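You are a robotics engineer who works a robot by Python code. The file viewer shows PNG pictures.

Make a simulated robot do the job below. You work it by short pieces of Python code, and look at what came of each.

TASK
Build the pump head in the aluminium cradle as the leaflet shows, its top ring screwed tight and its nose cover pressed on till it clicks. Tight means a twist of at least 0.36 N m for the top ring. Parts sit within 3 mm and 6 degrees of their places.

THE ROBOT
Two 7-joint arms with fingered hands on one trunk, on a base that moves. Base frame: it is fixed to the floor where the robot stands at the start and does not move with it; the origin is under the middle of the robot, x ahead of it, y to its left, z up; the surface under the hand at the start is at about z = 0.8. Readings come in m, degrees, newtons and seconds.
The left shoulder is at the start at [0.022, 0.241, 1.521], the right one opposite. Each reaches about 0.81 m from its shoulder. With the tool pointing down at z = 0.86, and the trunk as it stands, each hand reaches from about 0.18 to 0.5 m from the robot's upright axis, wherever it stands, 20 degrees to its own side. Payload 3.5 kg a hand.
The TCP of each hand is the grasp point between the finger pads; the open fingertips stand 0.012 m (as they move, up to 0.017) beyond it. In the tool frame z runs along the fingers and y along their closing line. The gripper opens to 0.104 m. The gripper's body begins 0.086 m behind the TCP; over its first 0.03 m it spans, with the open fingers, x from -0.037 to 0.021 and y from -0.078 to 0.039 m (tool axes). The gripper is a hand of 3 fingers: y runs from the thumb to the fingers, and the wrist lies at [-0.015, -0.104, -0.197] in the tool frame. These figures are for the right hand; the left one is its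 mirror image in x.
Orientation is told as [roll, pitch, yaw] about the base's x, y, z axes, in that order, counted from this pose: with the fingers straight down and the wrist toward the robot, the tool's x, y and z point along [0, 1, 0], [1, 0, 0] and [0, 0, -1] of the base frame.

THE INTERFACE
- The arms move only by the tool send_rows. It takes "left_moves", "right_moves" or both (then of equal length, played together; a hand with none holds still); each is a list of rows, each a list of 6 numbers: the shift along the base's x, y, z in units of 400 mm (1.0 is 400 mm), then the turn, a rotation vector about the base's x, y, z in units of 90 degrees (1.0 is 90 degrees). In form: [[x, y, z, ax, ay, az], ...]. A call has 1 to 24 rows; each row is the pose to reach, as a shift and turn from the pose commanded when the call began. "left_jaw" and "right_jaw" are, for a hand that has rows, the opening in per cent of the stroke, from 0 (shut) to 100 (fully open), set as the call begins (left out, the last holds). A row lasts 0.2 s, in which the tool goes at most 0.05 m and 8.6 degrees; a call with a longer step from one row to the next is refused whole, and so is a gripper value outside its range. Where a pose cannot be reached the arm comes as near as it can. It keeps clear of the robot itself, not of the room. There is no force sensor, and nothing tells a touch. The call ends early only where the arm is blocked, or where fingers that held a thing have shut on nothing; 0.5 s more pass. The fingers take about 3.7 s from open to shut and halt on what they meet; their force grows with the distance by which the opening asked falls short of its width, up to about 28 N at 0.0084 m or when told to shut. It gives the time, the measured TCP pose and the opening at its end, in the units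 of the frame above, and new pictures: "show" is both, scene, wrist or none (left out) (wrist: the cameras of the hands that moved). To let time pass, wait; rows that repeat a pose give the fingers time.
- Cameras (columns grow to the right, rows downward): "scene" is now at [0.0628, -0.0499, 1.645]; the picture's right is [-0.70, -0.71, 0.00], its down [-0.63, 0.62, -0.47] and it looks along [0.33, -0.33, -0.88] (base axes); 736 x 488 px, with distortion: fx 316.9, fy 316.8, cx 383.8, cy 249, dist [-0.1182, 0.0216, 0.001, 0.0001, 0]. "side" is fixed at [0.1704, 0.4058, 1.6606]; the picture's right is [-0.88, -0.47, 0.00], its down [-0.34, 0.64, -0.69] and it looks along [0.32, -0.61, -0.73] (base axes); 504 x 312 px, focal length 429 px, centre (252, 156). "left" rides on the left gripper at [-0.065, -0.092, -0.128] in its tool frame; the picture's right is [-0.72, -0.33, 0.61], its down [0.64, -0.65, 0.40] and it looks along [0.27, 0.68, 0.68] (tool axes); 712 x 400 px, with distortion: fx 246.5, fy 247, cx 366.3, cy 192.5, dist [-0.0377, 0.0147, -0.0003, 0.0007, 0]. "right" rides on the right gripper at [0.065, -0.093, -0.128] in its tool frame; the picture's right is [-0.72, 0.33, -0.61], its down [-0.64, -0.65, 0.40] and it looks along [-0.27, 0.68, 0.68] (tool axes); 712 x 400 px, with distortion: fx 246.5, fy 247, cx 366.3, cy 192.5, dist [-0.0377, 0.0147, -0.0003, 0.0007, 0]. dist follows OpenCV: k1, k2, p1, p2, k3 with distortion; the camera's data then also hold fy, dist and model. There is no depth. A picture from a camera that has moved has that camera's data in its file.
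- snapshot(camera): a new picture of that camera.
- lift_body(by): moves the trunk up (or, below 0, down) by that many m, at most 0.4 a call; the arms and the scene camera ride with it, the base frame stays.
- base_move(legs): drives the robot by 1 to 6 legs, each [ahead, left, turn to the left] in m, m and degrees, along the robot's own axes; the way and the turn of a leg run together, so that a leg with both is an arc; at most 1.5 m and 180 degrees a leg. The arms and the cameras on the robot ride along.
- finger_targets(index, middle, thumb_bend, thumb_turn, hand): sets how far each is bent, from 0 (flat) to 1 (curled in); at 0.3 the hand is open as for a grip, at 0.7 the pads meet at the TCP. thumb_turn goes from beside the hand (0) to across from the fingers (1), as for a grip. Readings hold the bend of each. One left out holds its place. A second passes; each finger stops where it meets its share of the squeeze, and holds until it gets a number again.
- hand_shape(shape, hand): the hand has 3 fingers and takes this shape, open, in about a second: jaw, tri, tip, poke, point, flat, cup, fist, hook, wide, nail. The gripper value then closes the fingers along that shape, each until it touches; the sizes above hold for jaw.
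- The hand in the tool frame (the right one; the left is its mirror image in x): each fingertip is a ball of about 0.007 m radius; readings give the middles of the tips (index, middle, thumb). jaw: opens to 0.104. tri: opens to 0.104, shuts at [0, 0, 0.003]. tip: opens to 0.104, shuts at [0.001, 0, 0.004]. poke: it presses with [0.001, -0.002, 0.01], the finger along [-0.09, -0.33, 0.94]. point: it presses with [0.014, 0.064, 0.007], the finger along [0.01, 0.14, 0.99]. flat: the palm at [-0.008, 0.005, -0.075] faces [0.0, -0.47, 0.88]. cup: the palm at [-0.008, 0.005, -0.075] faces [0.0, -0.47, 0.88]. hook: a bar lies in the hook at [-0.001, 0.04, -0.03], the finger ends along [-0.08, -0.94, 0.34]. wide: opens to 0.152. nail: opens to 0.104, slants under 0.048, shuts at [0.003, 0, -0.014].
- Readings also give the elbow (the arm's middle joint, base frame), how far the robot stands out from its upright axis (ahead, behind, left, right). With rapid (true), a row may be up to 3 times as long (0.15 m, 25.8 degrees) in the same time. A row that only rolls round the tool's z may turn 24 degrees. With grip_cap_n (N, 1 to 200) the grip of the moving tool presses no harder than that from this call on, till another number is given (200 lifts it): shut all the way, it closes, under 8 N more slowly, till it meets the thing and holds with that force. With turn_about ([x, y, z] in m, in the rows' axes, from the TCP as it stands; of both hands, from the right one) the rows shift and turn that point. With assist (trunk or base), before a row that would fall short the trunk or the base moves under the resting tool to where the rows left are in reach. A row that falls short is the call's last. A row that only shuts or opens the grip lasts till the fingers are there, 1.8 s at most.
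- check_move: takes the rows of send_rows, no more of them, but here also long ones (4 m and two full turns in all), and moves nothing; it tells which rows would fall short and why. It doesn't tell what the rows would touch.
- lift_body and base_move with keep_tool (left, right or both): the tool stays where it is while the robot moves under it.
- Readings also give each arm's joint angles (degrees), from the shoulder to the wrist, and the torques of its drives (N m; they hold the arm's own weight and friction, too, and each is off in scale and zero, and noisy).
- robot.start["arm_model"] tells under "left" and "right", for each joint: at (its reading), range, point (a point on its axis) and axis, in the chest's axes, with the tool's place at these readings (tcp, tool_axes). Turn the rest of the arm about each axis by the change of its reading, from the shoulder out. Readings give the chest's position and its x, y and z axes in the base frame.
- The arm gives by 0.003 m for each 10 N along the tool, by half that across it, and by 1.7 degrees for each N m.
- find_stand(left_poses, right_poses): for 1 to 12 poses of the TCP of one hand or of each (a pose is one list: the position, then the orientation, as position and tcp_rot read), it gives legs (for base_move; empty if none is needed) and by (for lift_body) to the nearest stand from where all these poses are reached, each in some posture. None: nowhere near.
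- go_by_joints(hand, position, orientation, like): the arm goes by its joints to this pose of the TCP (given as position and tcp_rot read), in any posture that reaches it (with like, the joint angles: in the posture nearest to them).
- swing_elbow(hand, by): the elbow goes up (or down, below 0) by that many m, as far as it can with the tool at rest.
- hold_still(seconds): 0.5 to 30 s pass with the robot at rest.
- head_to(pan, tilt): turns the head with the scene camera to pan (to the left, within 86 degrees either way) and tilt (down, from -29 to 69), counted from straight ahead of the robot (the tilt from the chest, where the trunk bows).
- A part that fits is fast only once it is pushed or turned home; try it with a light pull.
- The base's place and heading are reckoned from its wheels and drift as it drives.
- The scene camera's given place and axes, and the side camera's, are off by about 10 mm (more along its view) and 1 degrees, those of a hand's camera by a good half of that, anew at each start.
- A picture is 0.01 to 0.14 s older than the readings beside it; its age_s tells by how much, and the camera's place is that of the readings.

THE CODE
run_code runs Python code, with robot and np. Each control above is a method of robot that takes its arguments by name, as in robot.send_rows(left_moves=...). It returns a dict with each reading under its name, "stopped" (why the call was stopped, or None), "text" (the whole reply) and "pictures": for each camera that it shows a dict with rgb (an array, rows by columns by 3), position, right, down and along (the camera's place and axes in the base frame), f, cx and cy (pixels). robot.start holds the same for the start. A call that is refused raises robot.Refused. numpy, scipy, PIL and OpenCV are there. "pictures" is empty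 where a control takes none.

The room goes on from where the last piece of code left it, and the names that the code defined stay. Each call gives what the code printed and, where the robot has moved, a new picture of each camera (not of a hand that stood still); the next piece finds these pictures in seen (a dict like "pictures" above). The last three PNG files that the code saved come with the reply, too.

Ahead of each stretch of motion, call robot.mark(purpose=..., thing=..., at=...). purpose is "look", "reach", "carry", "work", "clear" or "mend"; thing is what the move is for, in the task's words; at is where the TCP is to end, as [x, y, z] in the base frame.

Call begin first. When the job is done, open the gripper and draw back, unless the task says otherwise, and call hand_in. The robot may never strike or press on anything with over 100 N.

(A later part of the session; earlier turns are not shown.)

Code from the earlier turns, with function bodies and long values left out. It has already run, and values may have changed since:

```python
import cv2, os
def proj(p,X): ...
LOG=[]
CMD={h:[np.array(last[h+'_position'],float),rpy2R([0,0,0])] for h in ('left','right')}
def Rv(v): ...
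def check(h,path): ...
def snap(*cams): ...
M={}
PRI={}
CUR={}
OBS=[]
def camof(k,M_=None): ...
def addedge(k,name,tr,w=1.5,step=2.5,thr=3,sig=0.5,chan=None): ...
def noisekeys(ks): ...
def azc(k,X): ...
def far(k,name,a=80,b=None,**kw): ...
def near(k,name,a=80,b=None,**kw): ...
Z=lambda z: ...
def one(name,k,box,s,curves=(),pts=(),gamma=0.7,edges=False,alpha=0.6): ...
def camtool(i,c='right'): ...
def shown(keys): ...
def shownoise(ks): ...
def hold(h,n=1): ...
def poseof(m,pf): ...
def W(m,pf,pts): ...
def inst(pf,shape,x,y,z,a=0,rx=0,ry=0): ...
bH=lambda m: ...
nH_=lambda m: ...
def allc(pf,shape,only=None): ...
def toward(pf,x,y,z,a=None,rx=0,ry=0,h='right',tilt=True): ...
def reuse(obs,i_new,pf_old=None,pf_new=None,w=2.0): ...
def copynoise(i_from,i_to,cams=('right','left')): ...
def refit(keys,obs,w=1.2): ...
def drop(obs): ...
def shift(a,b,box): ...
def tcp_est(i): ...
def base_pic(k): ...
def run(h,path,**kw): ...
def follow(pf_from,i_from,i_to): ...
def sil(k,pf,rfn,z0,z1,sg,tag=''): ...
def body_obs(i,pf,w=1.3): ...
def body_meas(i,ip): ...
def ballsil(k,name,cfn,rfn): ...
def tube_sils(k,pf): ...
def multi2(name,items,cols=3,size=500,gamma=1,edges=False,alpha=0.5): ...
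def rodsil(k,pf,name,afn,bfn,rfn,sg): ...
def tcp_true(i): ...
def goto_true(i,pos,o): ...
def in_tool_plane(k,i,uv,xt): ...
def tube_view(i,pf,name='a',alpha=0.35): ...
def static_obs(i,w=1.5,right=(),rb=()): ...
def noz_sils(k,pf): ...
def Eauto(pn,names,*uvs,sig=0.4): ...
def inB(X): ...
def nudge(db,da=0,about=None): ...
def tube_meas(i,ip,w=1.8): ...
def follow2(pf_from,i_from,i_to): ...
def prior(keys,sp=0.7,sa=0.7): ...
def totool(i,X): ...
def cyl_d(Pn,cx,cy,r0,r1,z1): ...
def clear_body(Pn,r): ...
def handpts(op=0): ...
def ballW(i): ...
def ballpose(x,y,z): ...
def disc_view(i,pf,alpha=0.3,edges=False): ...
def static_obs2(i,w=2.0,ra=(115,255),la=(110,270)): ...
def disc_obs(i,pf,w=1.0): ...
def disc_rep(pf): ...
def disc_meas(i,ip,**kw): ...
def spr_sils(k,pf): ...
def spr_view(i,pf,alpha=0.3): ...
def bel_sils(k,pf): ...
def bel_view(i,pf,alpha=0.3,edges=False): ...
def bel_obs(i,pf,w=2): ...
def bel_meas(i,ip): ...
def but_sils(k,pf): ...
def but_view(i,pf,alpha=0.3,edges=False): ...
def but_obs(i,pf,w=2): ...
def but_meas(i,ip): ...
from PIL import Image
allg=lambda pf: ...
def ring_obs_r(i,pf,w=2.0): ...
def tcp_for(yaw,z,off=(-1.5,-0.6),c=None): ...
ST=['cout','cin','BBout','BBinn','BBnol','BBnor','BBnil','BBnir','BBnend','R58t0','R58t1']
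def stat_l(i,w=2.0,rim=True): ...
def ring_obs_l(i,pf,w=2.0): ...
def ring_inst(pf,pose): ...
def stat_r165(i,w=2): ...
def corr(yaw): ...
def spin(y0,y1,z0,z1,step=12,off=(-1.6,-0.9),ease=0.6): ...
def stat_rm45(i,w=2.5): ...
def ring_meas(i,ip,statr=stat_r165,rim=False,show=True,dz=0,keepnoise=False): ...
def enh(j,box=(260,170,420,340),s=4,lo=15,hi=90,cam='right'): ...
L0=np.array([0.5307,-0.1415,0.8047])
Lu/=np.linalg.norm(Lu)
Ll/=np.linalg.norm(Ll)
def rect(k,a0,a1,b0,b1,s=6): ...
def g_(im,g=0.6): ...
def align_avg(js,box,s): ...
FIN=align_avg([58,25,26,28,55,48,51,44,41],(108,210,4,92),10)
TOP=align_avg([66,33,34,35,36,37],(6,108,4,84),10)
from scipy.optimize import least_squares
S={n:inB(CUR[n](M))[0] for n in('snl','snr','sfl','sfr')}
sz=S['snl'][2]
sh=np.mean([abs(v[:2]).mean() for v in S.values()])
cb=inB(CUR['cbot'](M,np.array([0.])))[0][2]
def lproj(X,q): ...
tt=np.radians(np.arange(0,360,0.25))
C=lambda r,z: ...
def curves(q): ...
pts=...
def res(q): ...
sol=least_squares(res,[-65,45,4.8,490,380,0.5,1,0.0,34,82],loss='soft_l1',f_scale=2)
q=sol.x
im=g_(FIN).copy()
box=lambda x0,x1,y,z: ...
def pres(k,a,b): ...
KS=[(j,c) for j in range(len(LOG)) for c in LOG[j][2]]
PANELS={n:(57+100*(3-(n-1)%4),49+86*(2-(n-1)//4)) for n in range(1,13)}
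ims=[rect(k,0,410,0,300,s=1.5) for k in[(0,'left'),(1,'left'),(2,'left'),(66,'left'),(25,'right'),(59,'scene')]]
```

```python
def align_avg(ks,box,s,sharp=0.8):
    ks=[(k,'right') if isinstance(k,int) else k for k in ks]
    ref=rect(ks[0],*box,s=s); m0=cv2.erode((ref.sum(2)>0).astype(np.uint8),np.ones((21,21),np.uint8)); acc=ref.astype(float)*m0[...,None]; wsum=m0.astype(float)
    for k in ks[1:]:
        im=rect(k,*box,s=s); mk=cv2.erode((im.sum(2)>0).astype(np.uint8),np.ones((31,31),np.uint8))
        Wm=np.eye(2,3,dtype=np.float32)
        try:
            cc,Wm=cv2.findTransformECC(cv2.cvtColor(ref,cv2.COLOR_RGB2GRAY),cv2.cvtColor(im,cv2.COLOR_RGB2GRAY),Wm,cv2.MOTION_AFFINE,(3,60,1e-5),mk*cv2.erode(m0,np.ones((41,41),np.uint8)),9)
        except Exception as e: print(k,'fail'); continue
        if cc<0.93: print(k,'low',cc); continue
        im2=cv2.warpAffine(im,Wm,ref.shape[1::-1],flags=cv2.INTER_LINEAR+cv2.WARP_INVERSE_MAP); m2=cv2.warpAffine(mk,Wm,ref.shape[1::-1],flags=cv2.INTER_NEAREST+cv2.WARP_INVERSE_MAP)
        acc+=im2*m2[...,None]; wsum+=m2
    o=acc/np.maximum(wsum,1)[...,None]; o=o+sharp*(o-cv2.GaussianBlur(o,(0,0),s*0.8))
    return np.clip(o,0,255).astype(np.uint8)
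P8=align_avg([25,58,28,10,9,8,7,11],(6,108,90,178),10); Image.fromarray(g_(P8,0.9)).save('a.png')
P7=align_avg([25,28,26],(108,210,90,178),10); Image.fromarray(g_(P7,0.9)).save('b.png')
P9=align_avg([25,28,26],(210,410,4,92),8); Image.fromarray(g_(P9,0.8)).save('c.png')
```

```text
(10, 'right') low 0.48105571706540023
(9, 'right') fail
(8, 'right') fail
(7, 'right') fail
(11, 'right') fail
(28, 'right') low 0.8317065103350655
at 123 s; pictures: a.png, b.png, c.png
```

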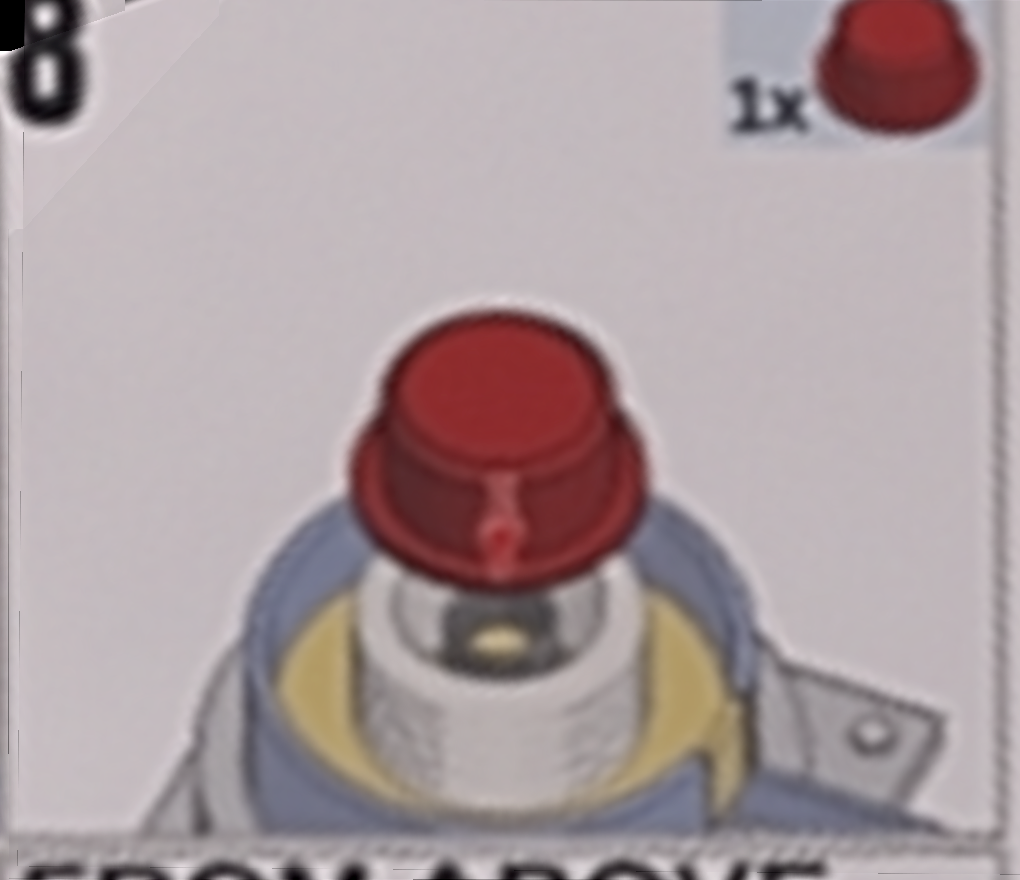

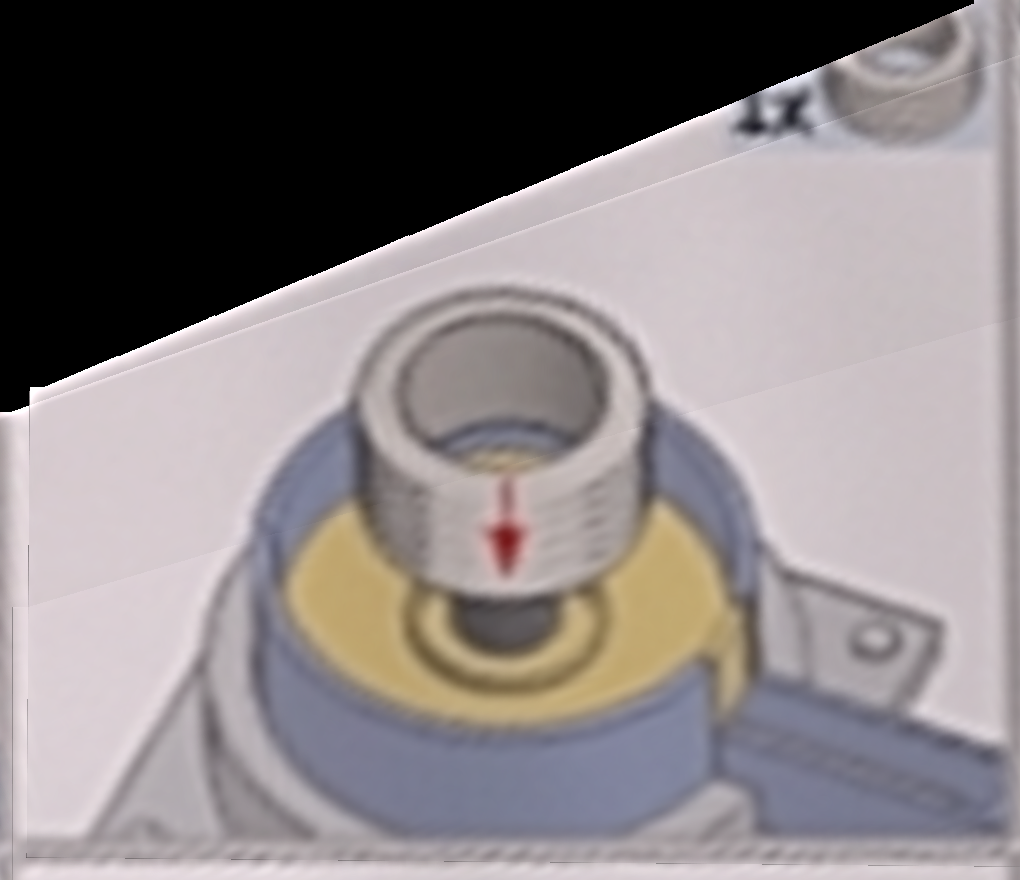

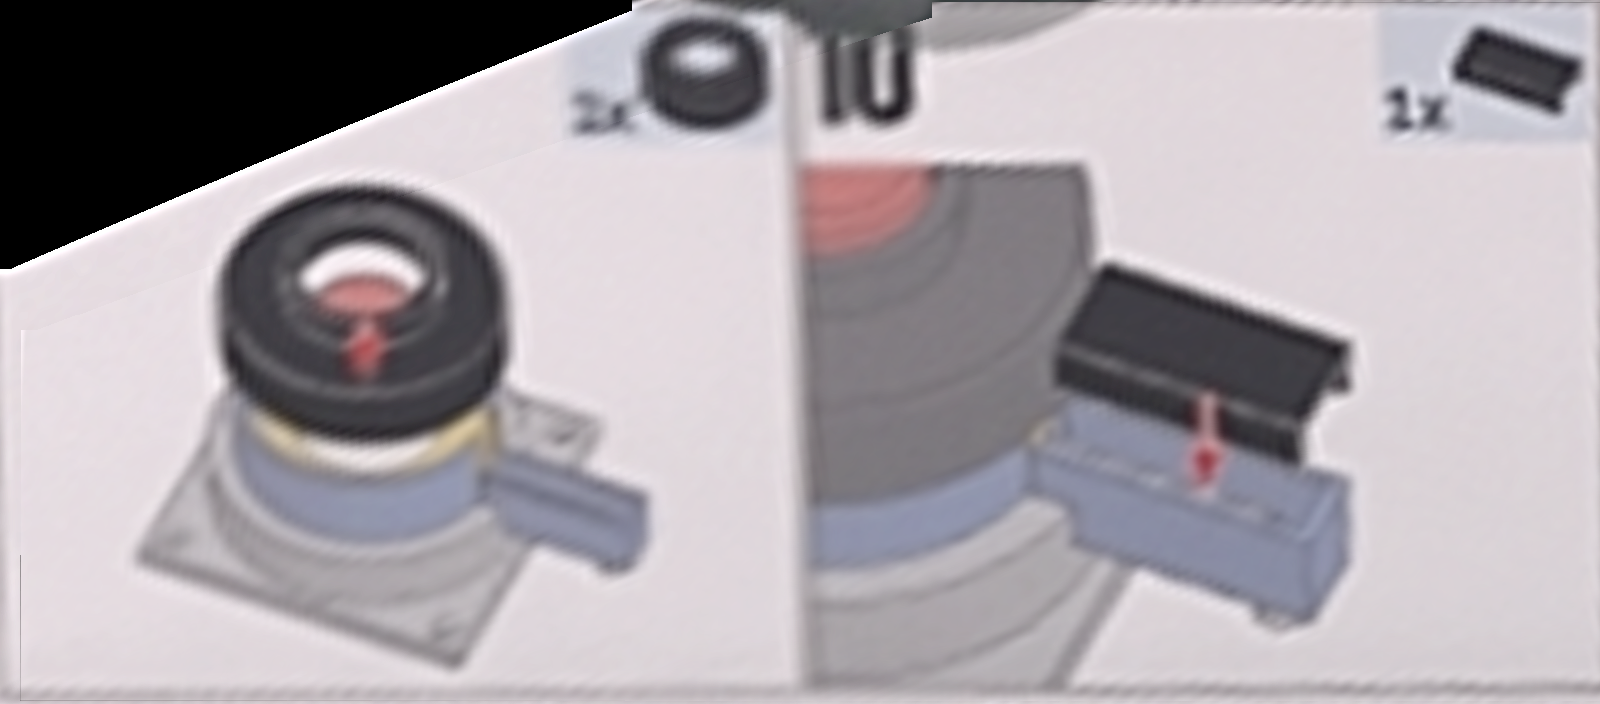

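```python
lk=[(j,'left') for j in range(2,67) if 'left' in LOG[j][2]]
stack=np.array([LOG[j][2]['left']['rgb'].astype(float) for j,_ in lk]); print(stack.shape)
uv=proj(camof((66,'left')),(L0+(260*Ll+40*Lu)/1000)[None])[0]; print(uv)
x0,y0=int(uv[0])-50,int(uv[1])-50
ref=stack[-1][y0:y0+100,x0:x0+100].mean(2).astype(np.float32); sh_=[]
acc=np.zeros((400*4,712*4,3))
for s_ in stack:
    Wm=np.eye(2,3,dtype=np.float32); cc,Wm=cv2.findTransformECC(ref,s_[y0:y0+100,x0:x0+100].mean(2).astype(np.float32),Wm,cv2.MOTION_TRANSLATION,(3,60,1e-6),None,3); sh_.append(Wm[:,2])
    A_=np.array([[.25,0,Wm[0,2]-0.375],[0,.25,Wm[1,2]-0.375]]); acc+=cv2.warpAffine(s_,A_,(712*4,1600),flags=cv2.INTER_LANCZOS4+cv2.WARP_INVERSE_MAP)
print(np.std(sh_,0)); acc/=len(stack)
def rect2(img,sc,k,a0,a1,b0,b1,s):
    aa=np.arange(a1,a0,-1/s); bb_=np.arange(b1,b0,-1/s); A,B=np.meshgrid(aa,bb_)
    X=L0+(A.ravel()[:,None]*Ll+B.ravel()[:,None]*Lu)/1000
    uv=((proj(camof(k),X)+0.5)*sc-0.5).astype(np.float32)
    return cv2.remap(img.astype(np.float32),uv[:,0].reshape(A.shape),uv[:,1].reshape(A.shape),cv2.INTER_CUBIC)
o=rect2(acc,4,(66,'left'),230,315,4,78,12); o=o+1.5*(o-cv2.GaussianBlur(o,(0,0),12)); P10L=np.clip((o-40)*1.7,0,255).astype(np.uint8)
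o=align_avg([26,25,28],(230,315,4,78),12,sharp=1.5).astype(float); P10R=np.clip((o-40)*1.5,0,255).astype(np.uint8)
Image.fromarray(P10L).save('a.png'); Image.fromarray(P10R).save('b.png')
```

```text
(54, 400, 712, 3)
[289.5157 328.2185]
[0.121  0.0665]
(28, 'right') low 0.8611184238156787
at 123 s; pictures: a.png, b.png
```

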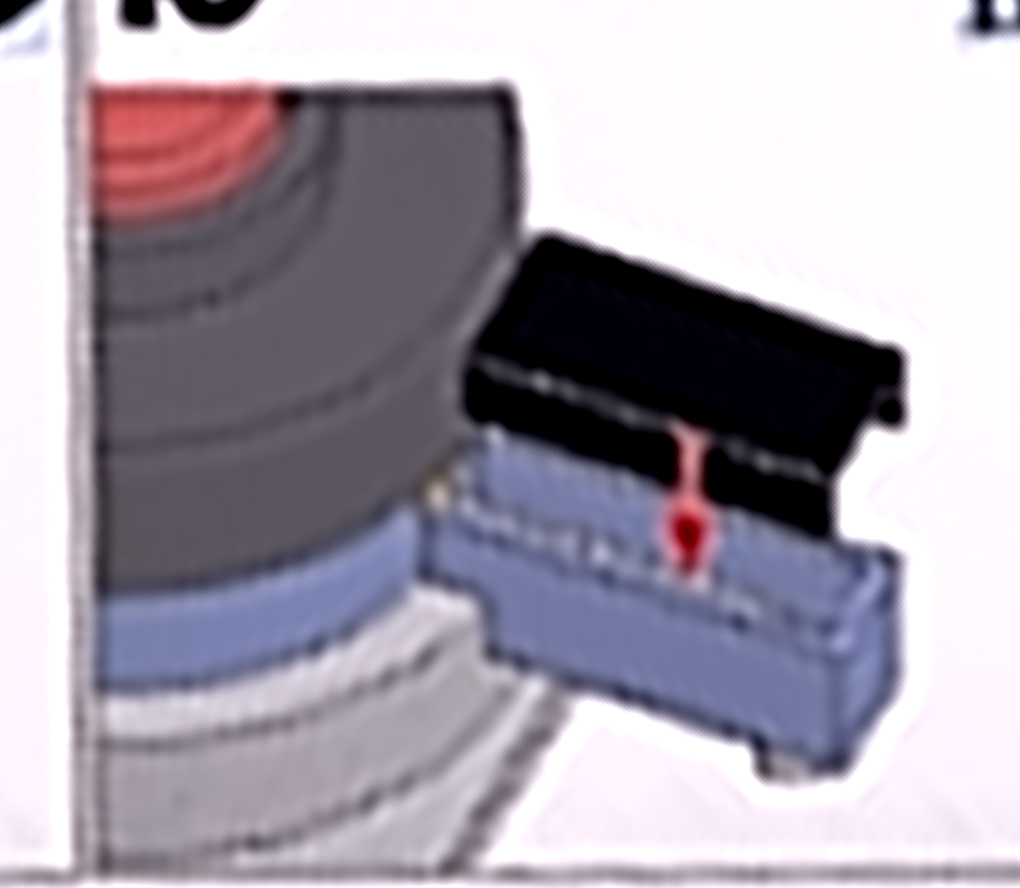

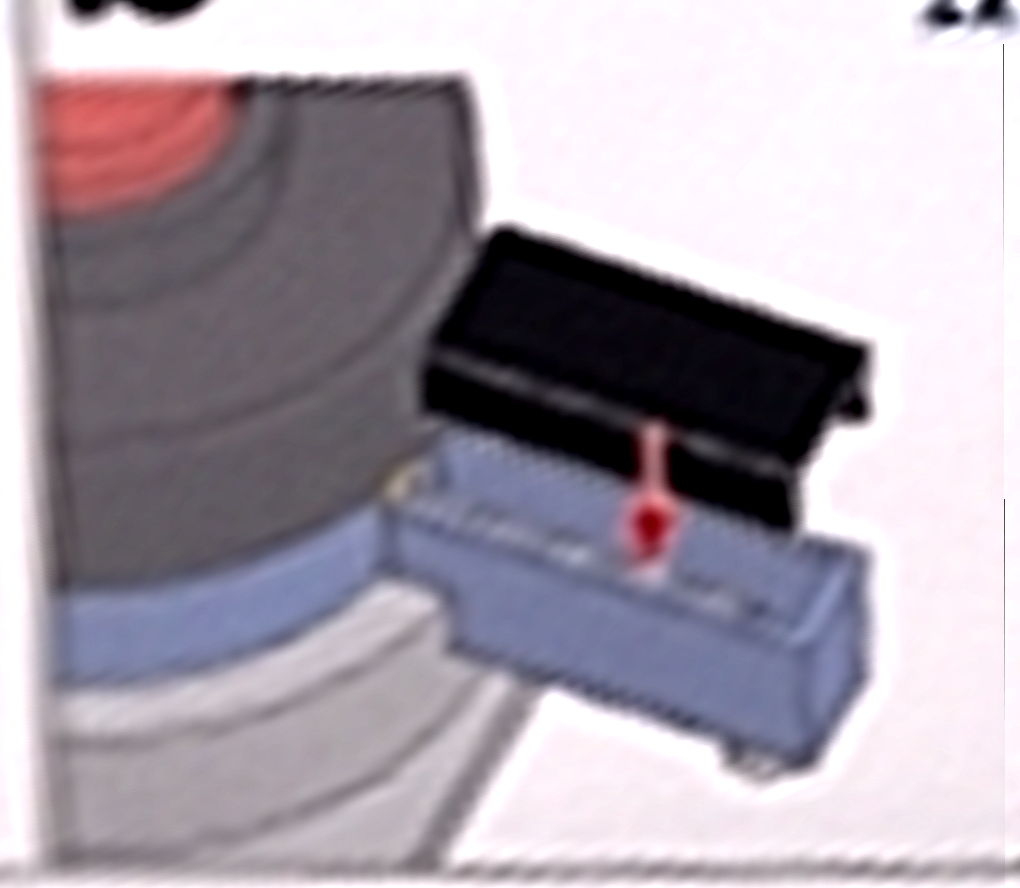

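```python
LN=np.mean([[M['n%dleft%d'%(j,c)] for c in range(6)] for j in (48,49,51,55,56,58,63,64,65) if 'n%dleft0'%j in M],0); print(LN)
def left_fixed(i):
    ks=noisekeys([(i,'left')])
    for c in range(6): M['n%dleft%d'%(i,c)]=LN[c]; PRI['n%dleft%d'%(i,c)]=(LN[c],0.12 if c<3 else 0.03)
    return ks
def ring_meas(i,ip,statr=None,show=True,dz=0,right=True):
    kr,kl=(i,'right'),(i,'left'); NK=left_fixed(i)+(noisekeys([kr]) if right else [])
    O=stat_l(i,rim=False)+(statr(i) if statr else []); refit(NK,O)
    pf='G%d'%i; pp='G%d'%ip; KK=ring_inst(pf,[M[pp+'x'],M[pp+'y'],M[pp+'z']+dz,0,0,0])
    n0=len(OBS); w=2
    near(kl,pf+'bot',85,85,w=w); near(kl,pf+'nk',50,50,w=w); near(kl,pf+'sk',70,70,w=1.2)
    for sg in(1,-1): addedge(kl,sil(kl,pf,lambda m:m['Gr'],3,20,sg),(0,1),w=w,step=1.5)
    if right:
        near(kr,pf+'bot',65,65,w=2.5); far(kr,pf+'sk',-75,110,w=2.5); near(kr,pf+'nk',60,10,w=2.5); near(kr,pf+'co',70,10,w=2.5); far(kr,pf+'sk',115,-80,w=2.5)
    O2=OBS[n0:]; refit(KK+NK,O+O2); shown(KK); shownoise([kr,kl] if right else [kl])
    print('ring bot,underside',inB(W(M,pf,[[0,0,0],[0,0,26]])).round(2).tolist())
    if right: print('in tool',totool(i,W(M,pf,[[0,0,M['Gh2']],[0,0,0]])).round(2).tolist())
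    if show: multi2('a',([(kr,(305,270),115,[pf+'bot',pf+'top',pf+'ci']+ST,['snl','snr','sfl','sfr'])] if right else [])+[(kl,(515,150),80,[pf+'bot',pf+'top',pf+'ci']+ST,['snl','snr','sfl','sfr'])],cols=2 if right else 1,size=920,gamma=0.6,alpha=0.2,edges=True)
ring_meas(65,65,stat_r165,show=False); ring_meas(66,66,stat_rm45,show=False)
Image.fromarray(np.hstack([enh(j,(445,85,585,205),6,15,200,'left') for j in (65,66)])).save('a.png')
```

```text
[ 0.2946  0.0064  0.255  -0.0035  0.0096 -0.0456]
G65x=428.2 G65y=-188.6 G65z=858.8 G65rx=-0.0 G65ry=0.7
(65, 'right') [-1.08 -0.03 -0.09 -0.18  0.04  0.18]
(65, 'left') [ 0.29  0.07  0.27  0.01  0.02 -0.06]
ring bot,underside [[0.42, -0.78, 39.11], [0.29, -0.49, 65.11]]
in tool [[-1.54, -0.89, 12.97], [-1.44, -0.58, 40.75]]
G66x=428.7 G66y=-188.5 G66z=857.0 G66rx=0.0 G66ry=0.3
(66, 'right') [-0.45 -0.53  0.49  0.04 -0.02  0.11]
(66, 'left') [ 0.34  0.02  0.21 -0.   -0.01 -0.06]
ring bot,underside [[0.11, -0.3, 37.33], [0.06, -0.16, 63.33]]
in tool [[-1.99, -0.65, 13.71], [-2.1, -0.75, 41.49]]
at 123 s; pictures: a.png
```

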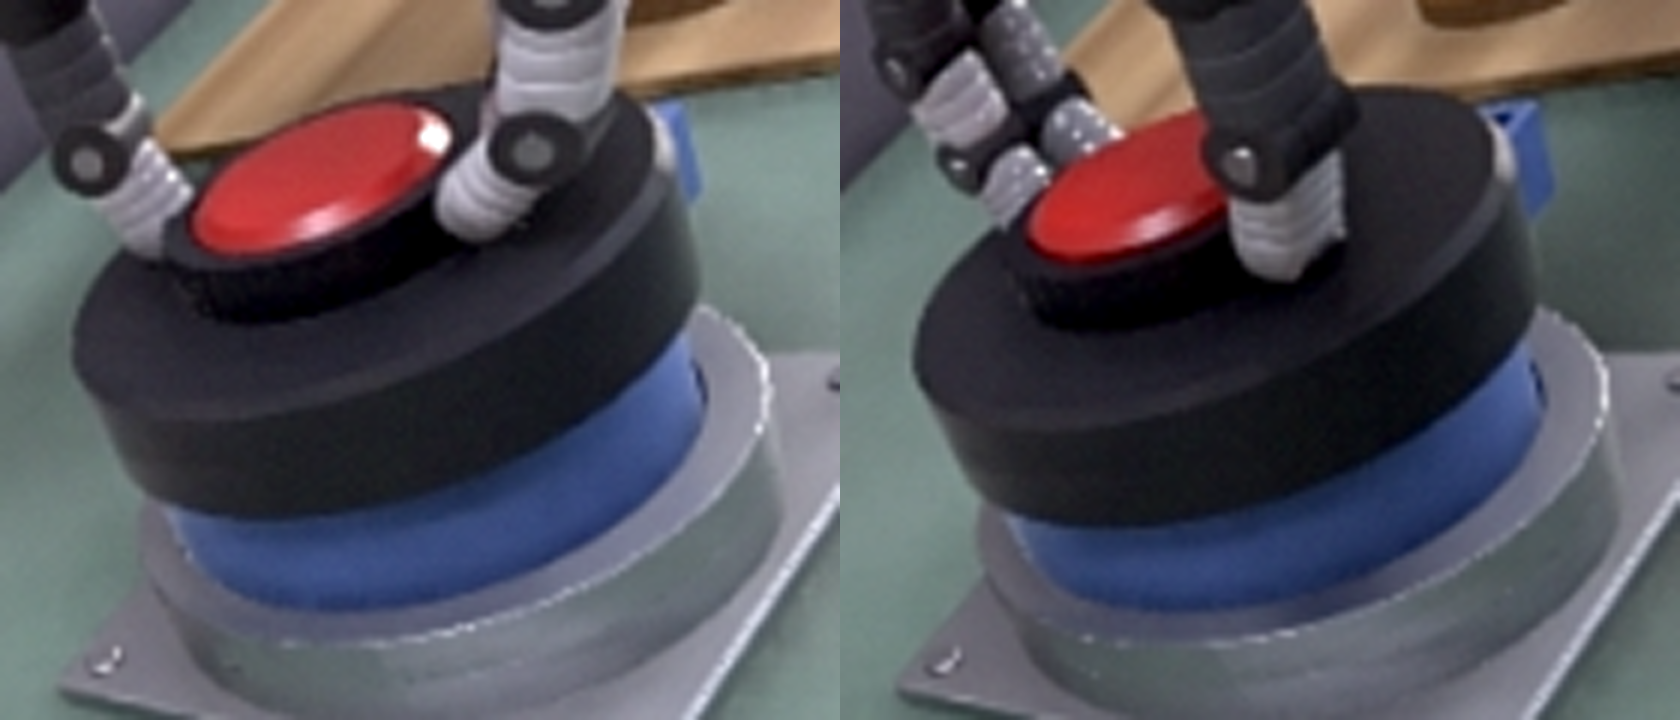

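```python
p0,R0_=CMD['right']
Y2=190
first=[(np.array([p0[0],p0[1],0.8978]),R0_),(np.array([p0[0],p0[1],0.8995]),R0_)]
sp=spin(-45,Y2,0.902,0.902,step=21,ease=0.5)
zs=np.full(len(sp),0.902); zs[0]=0.9008; zs[-3:]=[0.9010,0.8995,0.8982]
sp=[(np.array([p[0],p[1],z]),R) for (p,R),z in zip(sp,zs)]
path=first+sp
check('right',path)
robot.mark(purpose='reach',thing='top ring',at=[float(x) for x in path[-1][0]])
try:
    run('right',path,jaw=46,tag='wind back 1',show='both'); snap('left')
except robot.Refused as e: print('refused',e)
```

```text
every row is in reach
right fingertips at the last pose, as now bent (base frame): [[0.398, -0.201, 0.894], [0.396, -0.184, 0.894], [0.463, -0.183, 0.895]]
LOG 67 wind back 1 rows 15 cmd [ 0.4278 -0.1891  0.8982] [   0.    0. -170.] err mm [0.7 0.  0.1]
t=126.4 stopped=None
 right pos [0.4285, -0.1891, 0.8983] rot [-0.2, 0.1, -170.2] w 0.0718 q [87.1, 24.6, -103.7, 73.3, 110.5, -100.0, -141.7]
   tips [[0.006, 0.0422, 0.0045], [-0.0114, 0.0424, 0.0037], [0.0003, -0.0427, 0.0033]] bend [0.43, 0.43, 0.42, 0.99]
   tq [10.18, 1.06, 4.92, 0.03, -0.05, -0.42, -0.2]
 chest [0.0361, 0.0005, 1.2398] base [-0.0013, 0.0015, -0.1]
at 126 s; pictures: scene, right, side
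```

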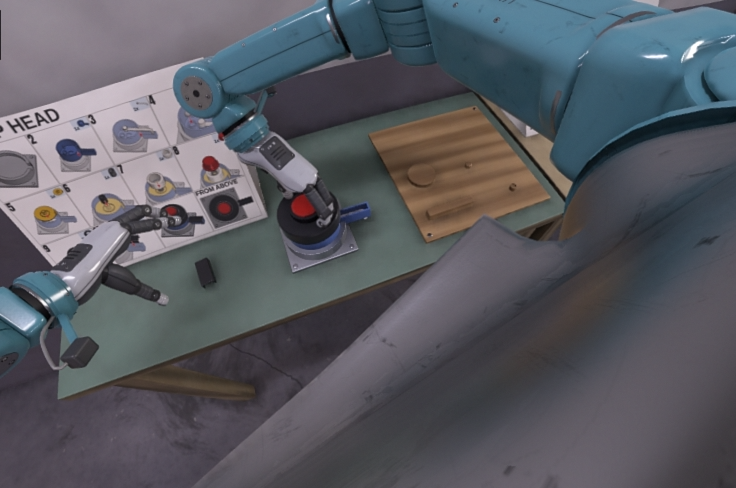

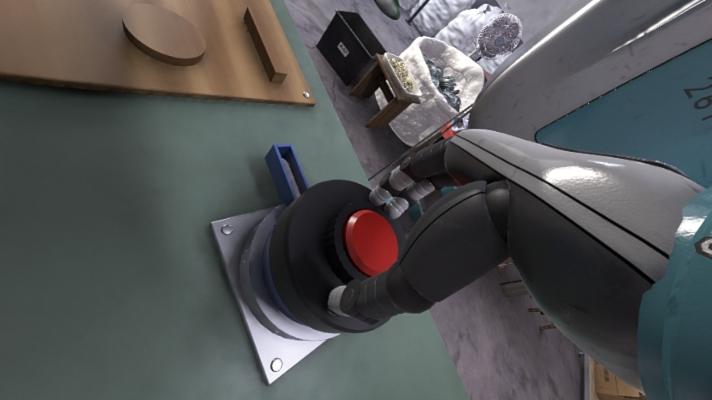

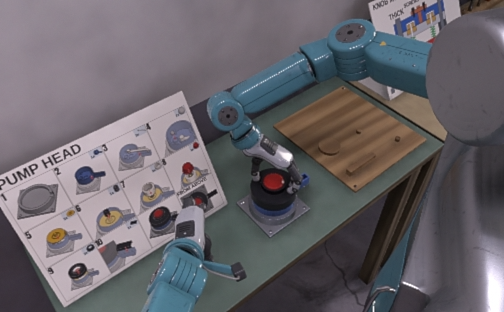

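```python
ring_meas(67,66,stat_r165)
def fkJ(r):
    q=np.array(r['right_joint angles']); am=robot.start['arm_model']['right']
    R=np.eye(3); t=np.zeros(3); ax_=[];pt=[]
    for a,p,at,qq in zip(am['axis'],am['point'],am['at'],q):
        a=R@np.array(a); p=R@np.array(p)+t; ax_.append(a);pt.append(p); D=Rv(a*np.radians(qq-at)); R=D@R; t=D@(t-p)+p
    tcp=R@np.array(am['tcp'])+t; C=np.array(r['chest axes']).T; c=np.array(r['chest position'])
    ax_=np.array(ax_)@C.T; pt=np.array(pt)@C.T+c; tcp=C@tcp+c
    return tcp,np.c_[np.cross(ax_,tcp-pt),ax_],ax_,pt
for j in (63,64,65,66,67):
    t,J,_,_=fkJ(LOG[j][1]); print(j,t.round(4),LOG[j][1]['right_joint torques'],'dtau/dTz',J[:,5].round(2),'dtau/dFz',J[:,2].round(3))
print([LOG[j][1]['right_joint torques'][6] for j in range(len(LOG))])
```

```text
G67x=428.3 G67y=-188.1 G67z=857.6 G67rx=-0.4 G67ry=0.4
(67, 'right') [-0.31 -0.12 -0.11 -0.11  0.01  0.24]
(67, 'left') [ 0.3   0.05  0.24  0.01  0.01 -0.06]
ring bot,underside [[-0.07, -0.82, 37.92], [-0.32, -0.7, 63.92]]
in tool [[-1.07, -0.52, 13.32], [-0.77, -0.26, 41.1]]
63 [ 0.4271 -0.1899  0.9281] [10.65, 1.93, 6.16, 0.63, 0.48, -0.29, -0.17] dtau/dTz [ 0.   -0.99 -0.14  0.97 -0.23 -0.52 -0.8 ] dtau/dFz [ 0.371 -0.008  0.239  0.031  0.082 -0.065  0.009]
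64 [ 0.4285 -0.1877  0.9084] [10.73, 2.32, 6.01, 1.07, 0.52, -0.35, -0.16] dtau/dTz [ 0.   -0.98 -0.17  0.96 -0.26 -0.51 -0.8 ] dtau/dFz [ 0.372 -0.011  0.235  0.037  0.081 -0.066  0.009]
65 [ 0.427  -0.1885  0.9016] [9.23, 1.05, 5.0, 0.27, 0.03, -0.1, -0.26] dtau/dTz [ 0.   -0.98 -0.18  0.96 -0.27 -0.51 -0.8 ] dtau/dFz [ 0.371 -0.011  0.233  0.039  0.08  -0.067  0.009]
66 [ 0.4308 -0.1877  0.8992] [6.86, 1.86, 3.89, 1.64, -0.14, 0.13, -0.17] dtau/dTz [ 0.   -0.84 -0.43  0.88  0.03  0.53 -0.8 ] dtau/dFz [ 0.375 -0.028  0.257  0.114 -0.094 -0.04   0.009]
67 [ 0.428  -0.1886  0.8991] [10.18, 1.06, 4.92, 0.03, -0.05, -0.42, -0.2] dtau/dTz [ 0.   -0.99 -0.14  0.95 -0.32 -0.38 -0.8 ] dtau/dFz [ 0.372 -0.008  0.201  0.018  0.053 -0.089  0.009]
[-0.2, -0.2, -0.18, -0.17, -0.17, -0.21, -0.2, -0.14, -0.21, -0.16, -0.24, -0.22, -0.22, -0.17, -0.19, -0.21, -0.15, -0.17, -0.14, -0.16, -0.23, -0.15, -0.17, -0.24, -0.21, -0.21, -0.17, -0.21, -0.21, -0.14, -0.14, -0.15, -0.18, -0.18, -0.16, -0.16, -0.22, -0.2, -0.16, -0.2, -0.19, -0.19, -0.21, -0.15, -0.17, -0.16, -0.15, -0.17, -0.16, -0.15, -0.21, -0.22, -0.16, -0.18, -0.22, -0.17, -0.17, -0.19, -0.2, -0.22, -0.14, -0.19, -0.16, -0.17, -0.16, -0.26, -0.17, -0.2]
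at 126 s; pictures: a.png
```

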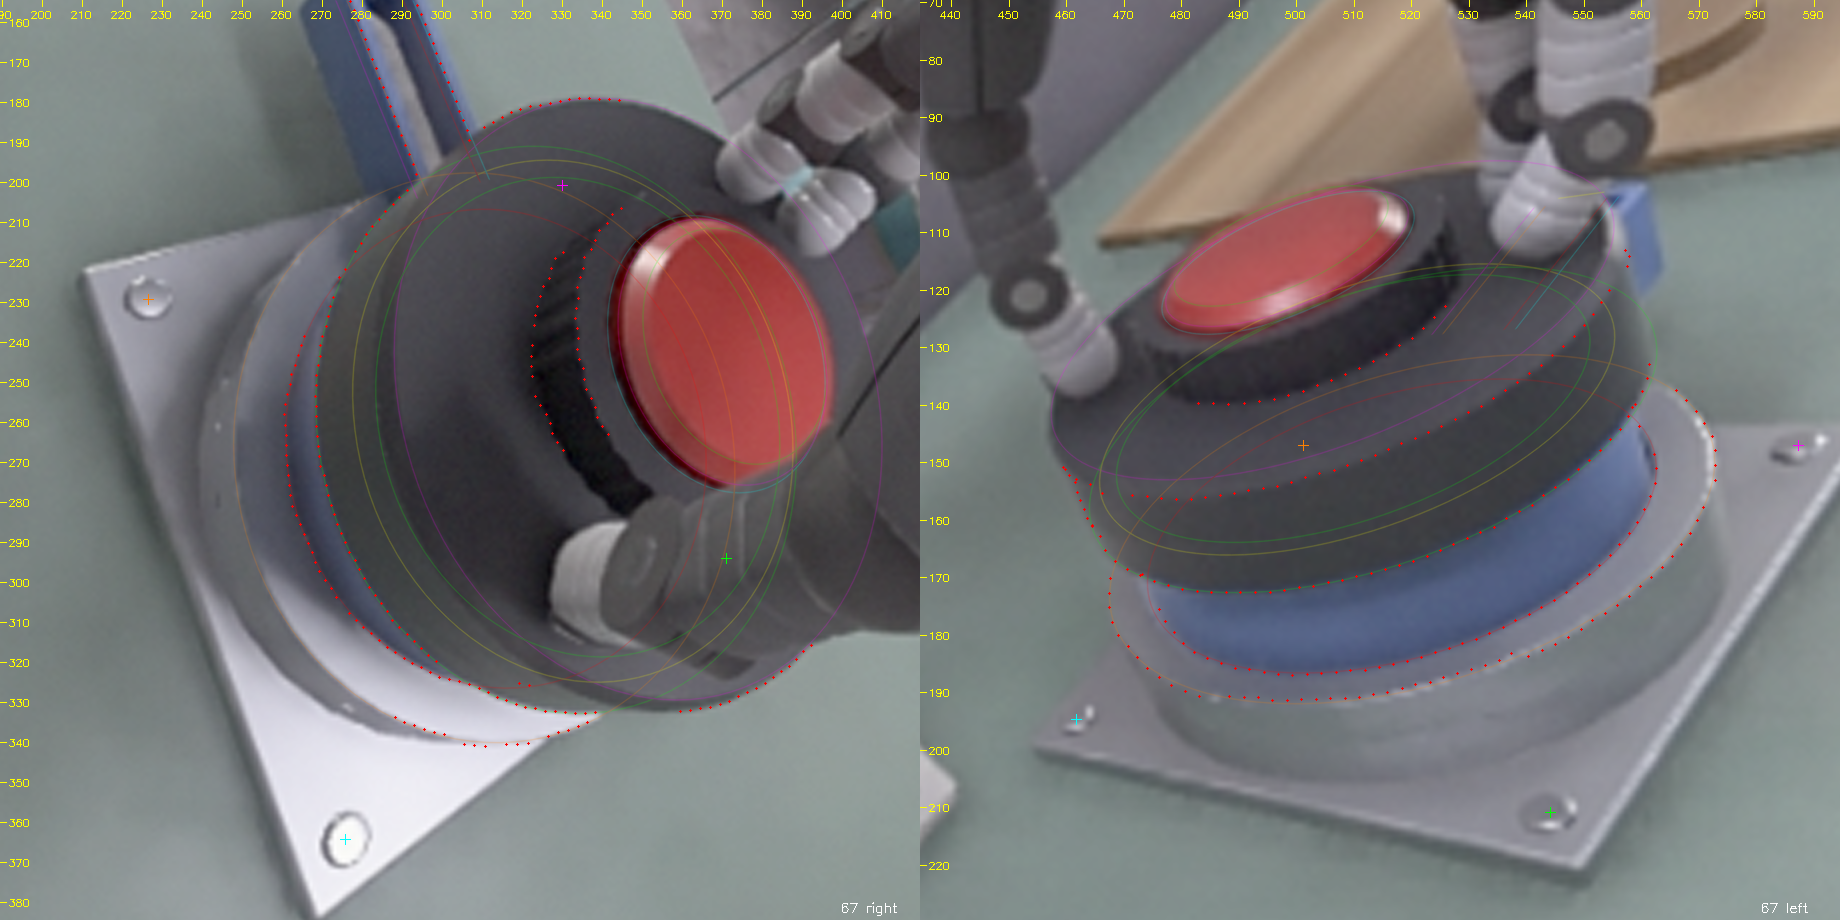

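```python
run('right',hold('right',1),jaw=0,grip_cap_n=20,tag='regrip ring',show='wrist')
zf=lambda y:0.8972-0.003*(190-y)/360
robot.mark(purpose='work',thing='top ring',at=[float(x) for x in spin(190,-45,zf(190),zf(-45))[-1][0]])
y=190
for y1 in (105,55,5,-45):
    r=run('right',spin(y,y1,zf(y),zf(y1),step=12,ease=0.8),tag='screw 2',show='wrist'); snap('left'); y=y1
    T=(r['right_joint torques'][6]+0.185)/0.8; print('   torque estimate',round(T,2))
    if T>0.25 or r['stopped']: break
YAW=y
```

```text
LOG 68 regrip ring rows 1 cmd [ 0.4278 -0.1891  0.8982] [   0.    0. -170.] err mm [ 0.1 -1.   0. ]
t=128.3 stopped=None
 right pos [0.4279, -0.1901, 0.8982] rot [0.1, -0.1, -170.4] w 0.0491 q [87.0, 24.5, -103.8, 73.1, 110.6, -100.1, -141.5]
   tips [[0.0055, 0.031, 0.0035], [-0.0114, 0.0314, 0.0043], [-0.0001, -0.0347, 0.0031]] bend [0.51, 0.51, 0.51, 1.0]
   tq [10.59, 0.19, 5.32, -0.1, 0.05, 0.11, -0.24]
 chest [0.0359, 0.0003, 1.2398] base [-0.0013, 0.0015, -0.1]
LOG 69 screw 2 rows 8 cmd [ 0.4263 -0.1873  0.8965] [  0.   0. 105.] err mm [0.6 0.  2.6]
t=130.3 stopped=None
 right pos [0.4269, -0.1873, 0.8991] rot [0.2, -0.3, 104.8] w 0.0481 q [83.3, 50.1, -99.4, 93.7, 118.5, -57.0, -76.2]
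   tips [[0.0055, 0.031, 0.0035], [-0.0114, 0.0314, 0.0043], [-0.0001, -0.0347, 0.0031]] bend [0.52, 0.52, 0.5, 1.0]
   tq [8.06, 3.04, 6.18, 0.68, 0.2, 0.24, -0.21]
 chest [0.0359, 0.0003, 1.2401] base [-0.0013, 0.0015, -0.1]
   torque estimate -0.03
LOG 70 screw 2 rows 5 cmd [ 0.4271 -0.1864  0.8961] [ 0.  0. 55.] err mm [1.4 0.4 1.8]
t=131.8 stopped=None
 right pos [0.4285, -0.186, 0.8979] rot [0.2, -0.1, 54.9] w 0.0478 q [89.3, 59.7, -111.2, 116.0, 68.5, -30.8, 9.3]
   tips [[0.0055, 0.031, 0.0035], [-0.0114, 0.0314, 0.0043], [-0.0001, -0.0347, 0.0031]] bend [0.52, 0.51, 0.5, 1.0]
   tq [6.02, 1.95, 5.31, 2.09, 0.15, 0.29, -0.11]
 chest [0.0363, 0.0004, 1.2399] base [-0.0013, 0.0015, -0.1]
   torque estimate 0.09
LOG 71 screw 2 rows 5 cmd [ 0.4284 -0.1867  0.8957] [0. 0. 5.] err mm [1.  0.2 0.6]
t=133.1 stopped=None
 right pos [0.4294, -0.1865, 0.8963] rot [0.1, -0.1, 5.2] w 0.0486 q [73.7, 54.5, -96.7, 127.9, 26.8, -70.0, 81.9]
   tips [[0.0055, 0.031, 0.0035], [-0.0114, 0.0314, 0.0043], [0.0013, -0.0348, 0.0033]] bend [0.52, 0.52, 0.5, 1.0]
   tq [5.88, 2.92, 4.92, 3.0, -0.13, 0.08, -0.14]
 chest [0.0364, 0.0003, 1.2394] base [-0.0013, 0.0015, -0.1]
   torque estimate 0.06
LOG 72 screw 2 rows 5 cmd [ 0.4292 -0.188   0.8952] [  0.   0. -45.] err mm [ 2.1 -0.6  1. ]
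t=134.4 stopped=None
 right pos [0.4313, -0.1886, 0.8962] rot [0.2, -0.2, -45.0] w 0.0486 q [67.3, 36.7, -87.6, 119.7, 32.1, -110.2, 122.6]
   tips [[0.0055, 0.031, 0.0035], [-0.0114, 0.0314, 0.0043], [0.0013, -0.0348, 0.0033]] bend [0.52, 0.52, 0.5, 0.99]
   tq [6.54, 1.01, 4.69, 2.88, 0.24, -0.11, -0.2]
 chest [0.0374, -0.001, 1.2404] base [-0.0013, 0.0015, -0.1]
   torque estimate -0.02
at 134 s; pictures: scene, right, side
```

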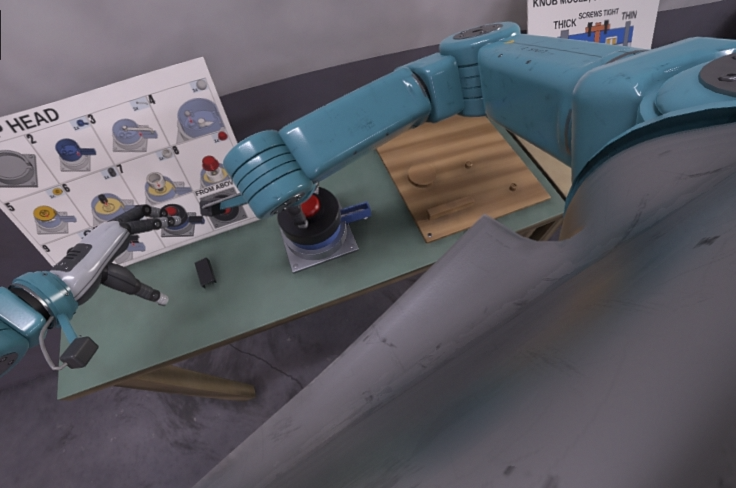

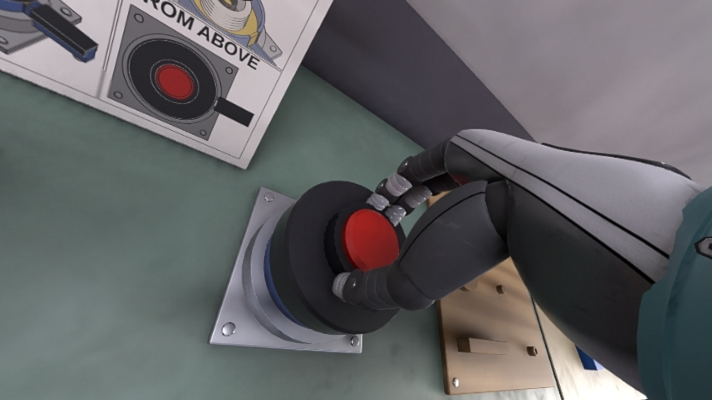

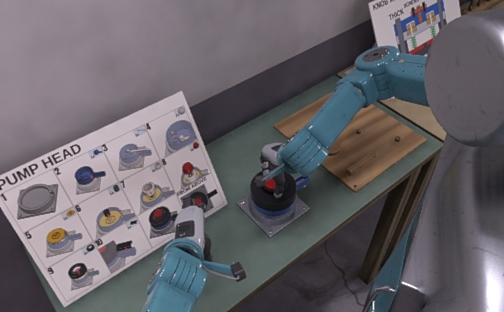

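```python
ring_meas(69,67,None,show=False,dz=-0.7); ring_meas(70,69,None,show=False,dz=-0.4); ring_meas(71,70,stat_rm45,show=False,dz=-0.4); ring_meas(72,71,stat_rm45,dz=-0.4)
Image.fromarray(np.hstack([enh(j,(310,185,410,325),4,15,140) for j in (68,69,70,71,72)])).save('b.png')
```

```text
G69x=429.5 G69y=-188.9 G69z=856.0 G69rx=-0.0 G69ry=0.2
(69, 'right') [-0.73  0.85 -0.18  0.1   0.07  0.01]
(69, 'left') [ 0.29  0.01  0.23 -0.    0.   -0.04]
ring bot,underside [[0.25, 0.58, 36.31], [0.2, 0.66, 62.31]]
in tool [[-2.16, -0.98, 13.63], [-2.16, -1.05, 41.42]]
G70x=429.4 G70y=-189.3 G70z=855.3 G70rx=-0.0 G70ry=0.4
(70, 'right') [-0.3   0.61  0.29  0.07  0.02  0.02]
(70, 'left') [ 0.31  0.01  0.24 -0.    0.   -0.05]
ring bot,underside [[0.57, 0.62, 35.66], [0.49, 0.78, 61.66]]
in tool [[-2.77, -0.94, 13.79], [-2.73, -1.07, 41.57]]
G71x=429.3 G71y=-188.7 G71z=855.2 G71rx=0.3 G71ry=0.1
(71, 'right') [ 0.22 -0.3   0.25 -0.06 -0.01 -0.03]
(71, 'left') [ 0.23  0.11  0.28  0.03  0.04 -0.06]
ring bot,underside [[0.07, 0.3, 35.55], [0.16, 0.4, 61.55]]
in tool [[-2.35, -0.8, 13.96], [-2.28, -0.94, 41.74]]
G72x=428.8 G72y=-188.8 G72z=854.9 G72rx=0.2 G72ry=0.1
(72, 'right') [-0.11 -0.2  -0.1   0.05 -0.01  0.07]
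(72, 'left') [ 0.26  0.09  0.28  0.02  0.03 -0.06]
ring bot,underside [[0.4, -0.1, 35.23], [0.45, -0.01, 61.23]]
in tool [[-1.75, -0.67, 13.78], [-1.81, -0.86, 41.56]]
at 134 s; pictures: a.png, b.png
```

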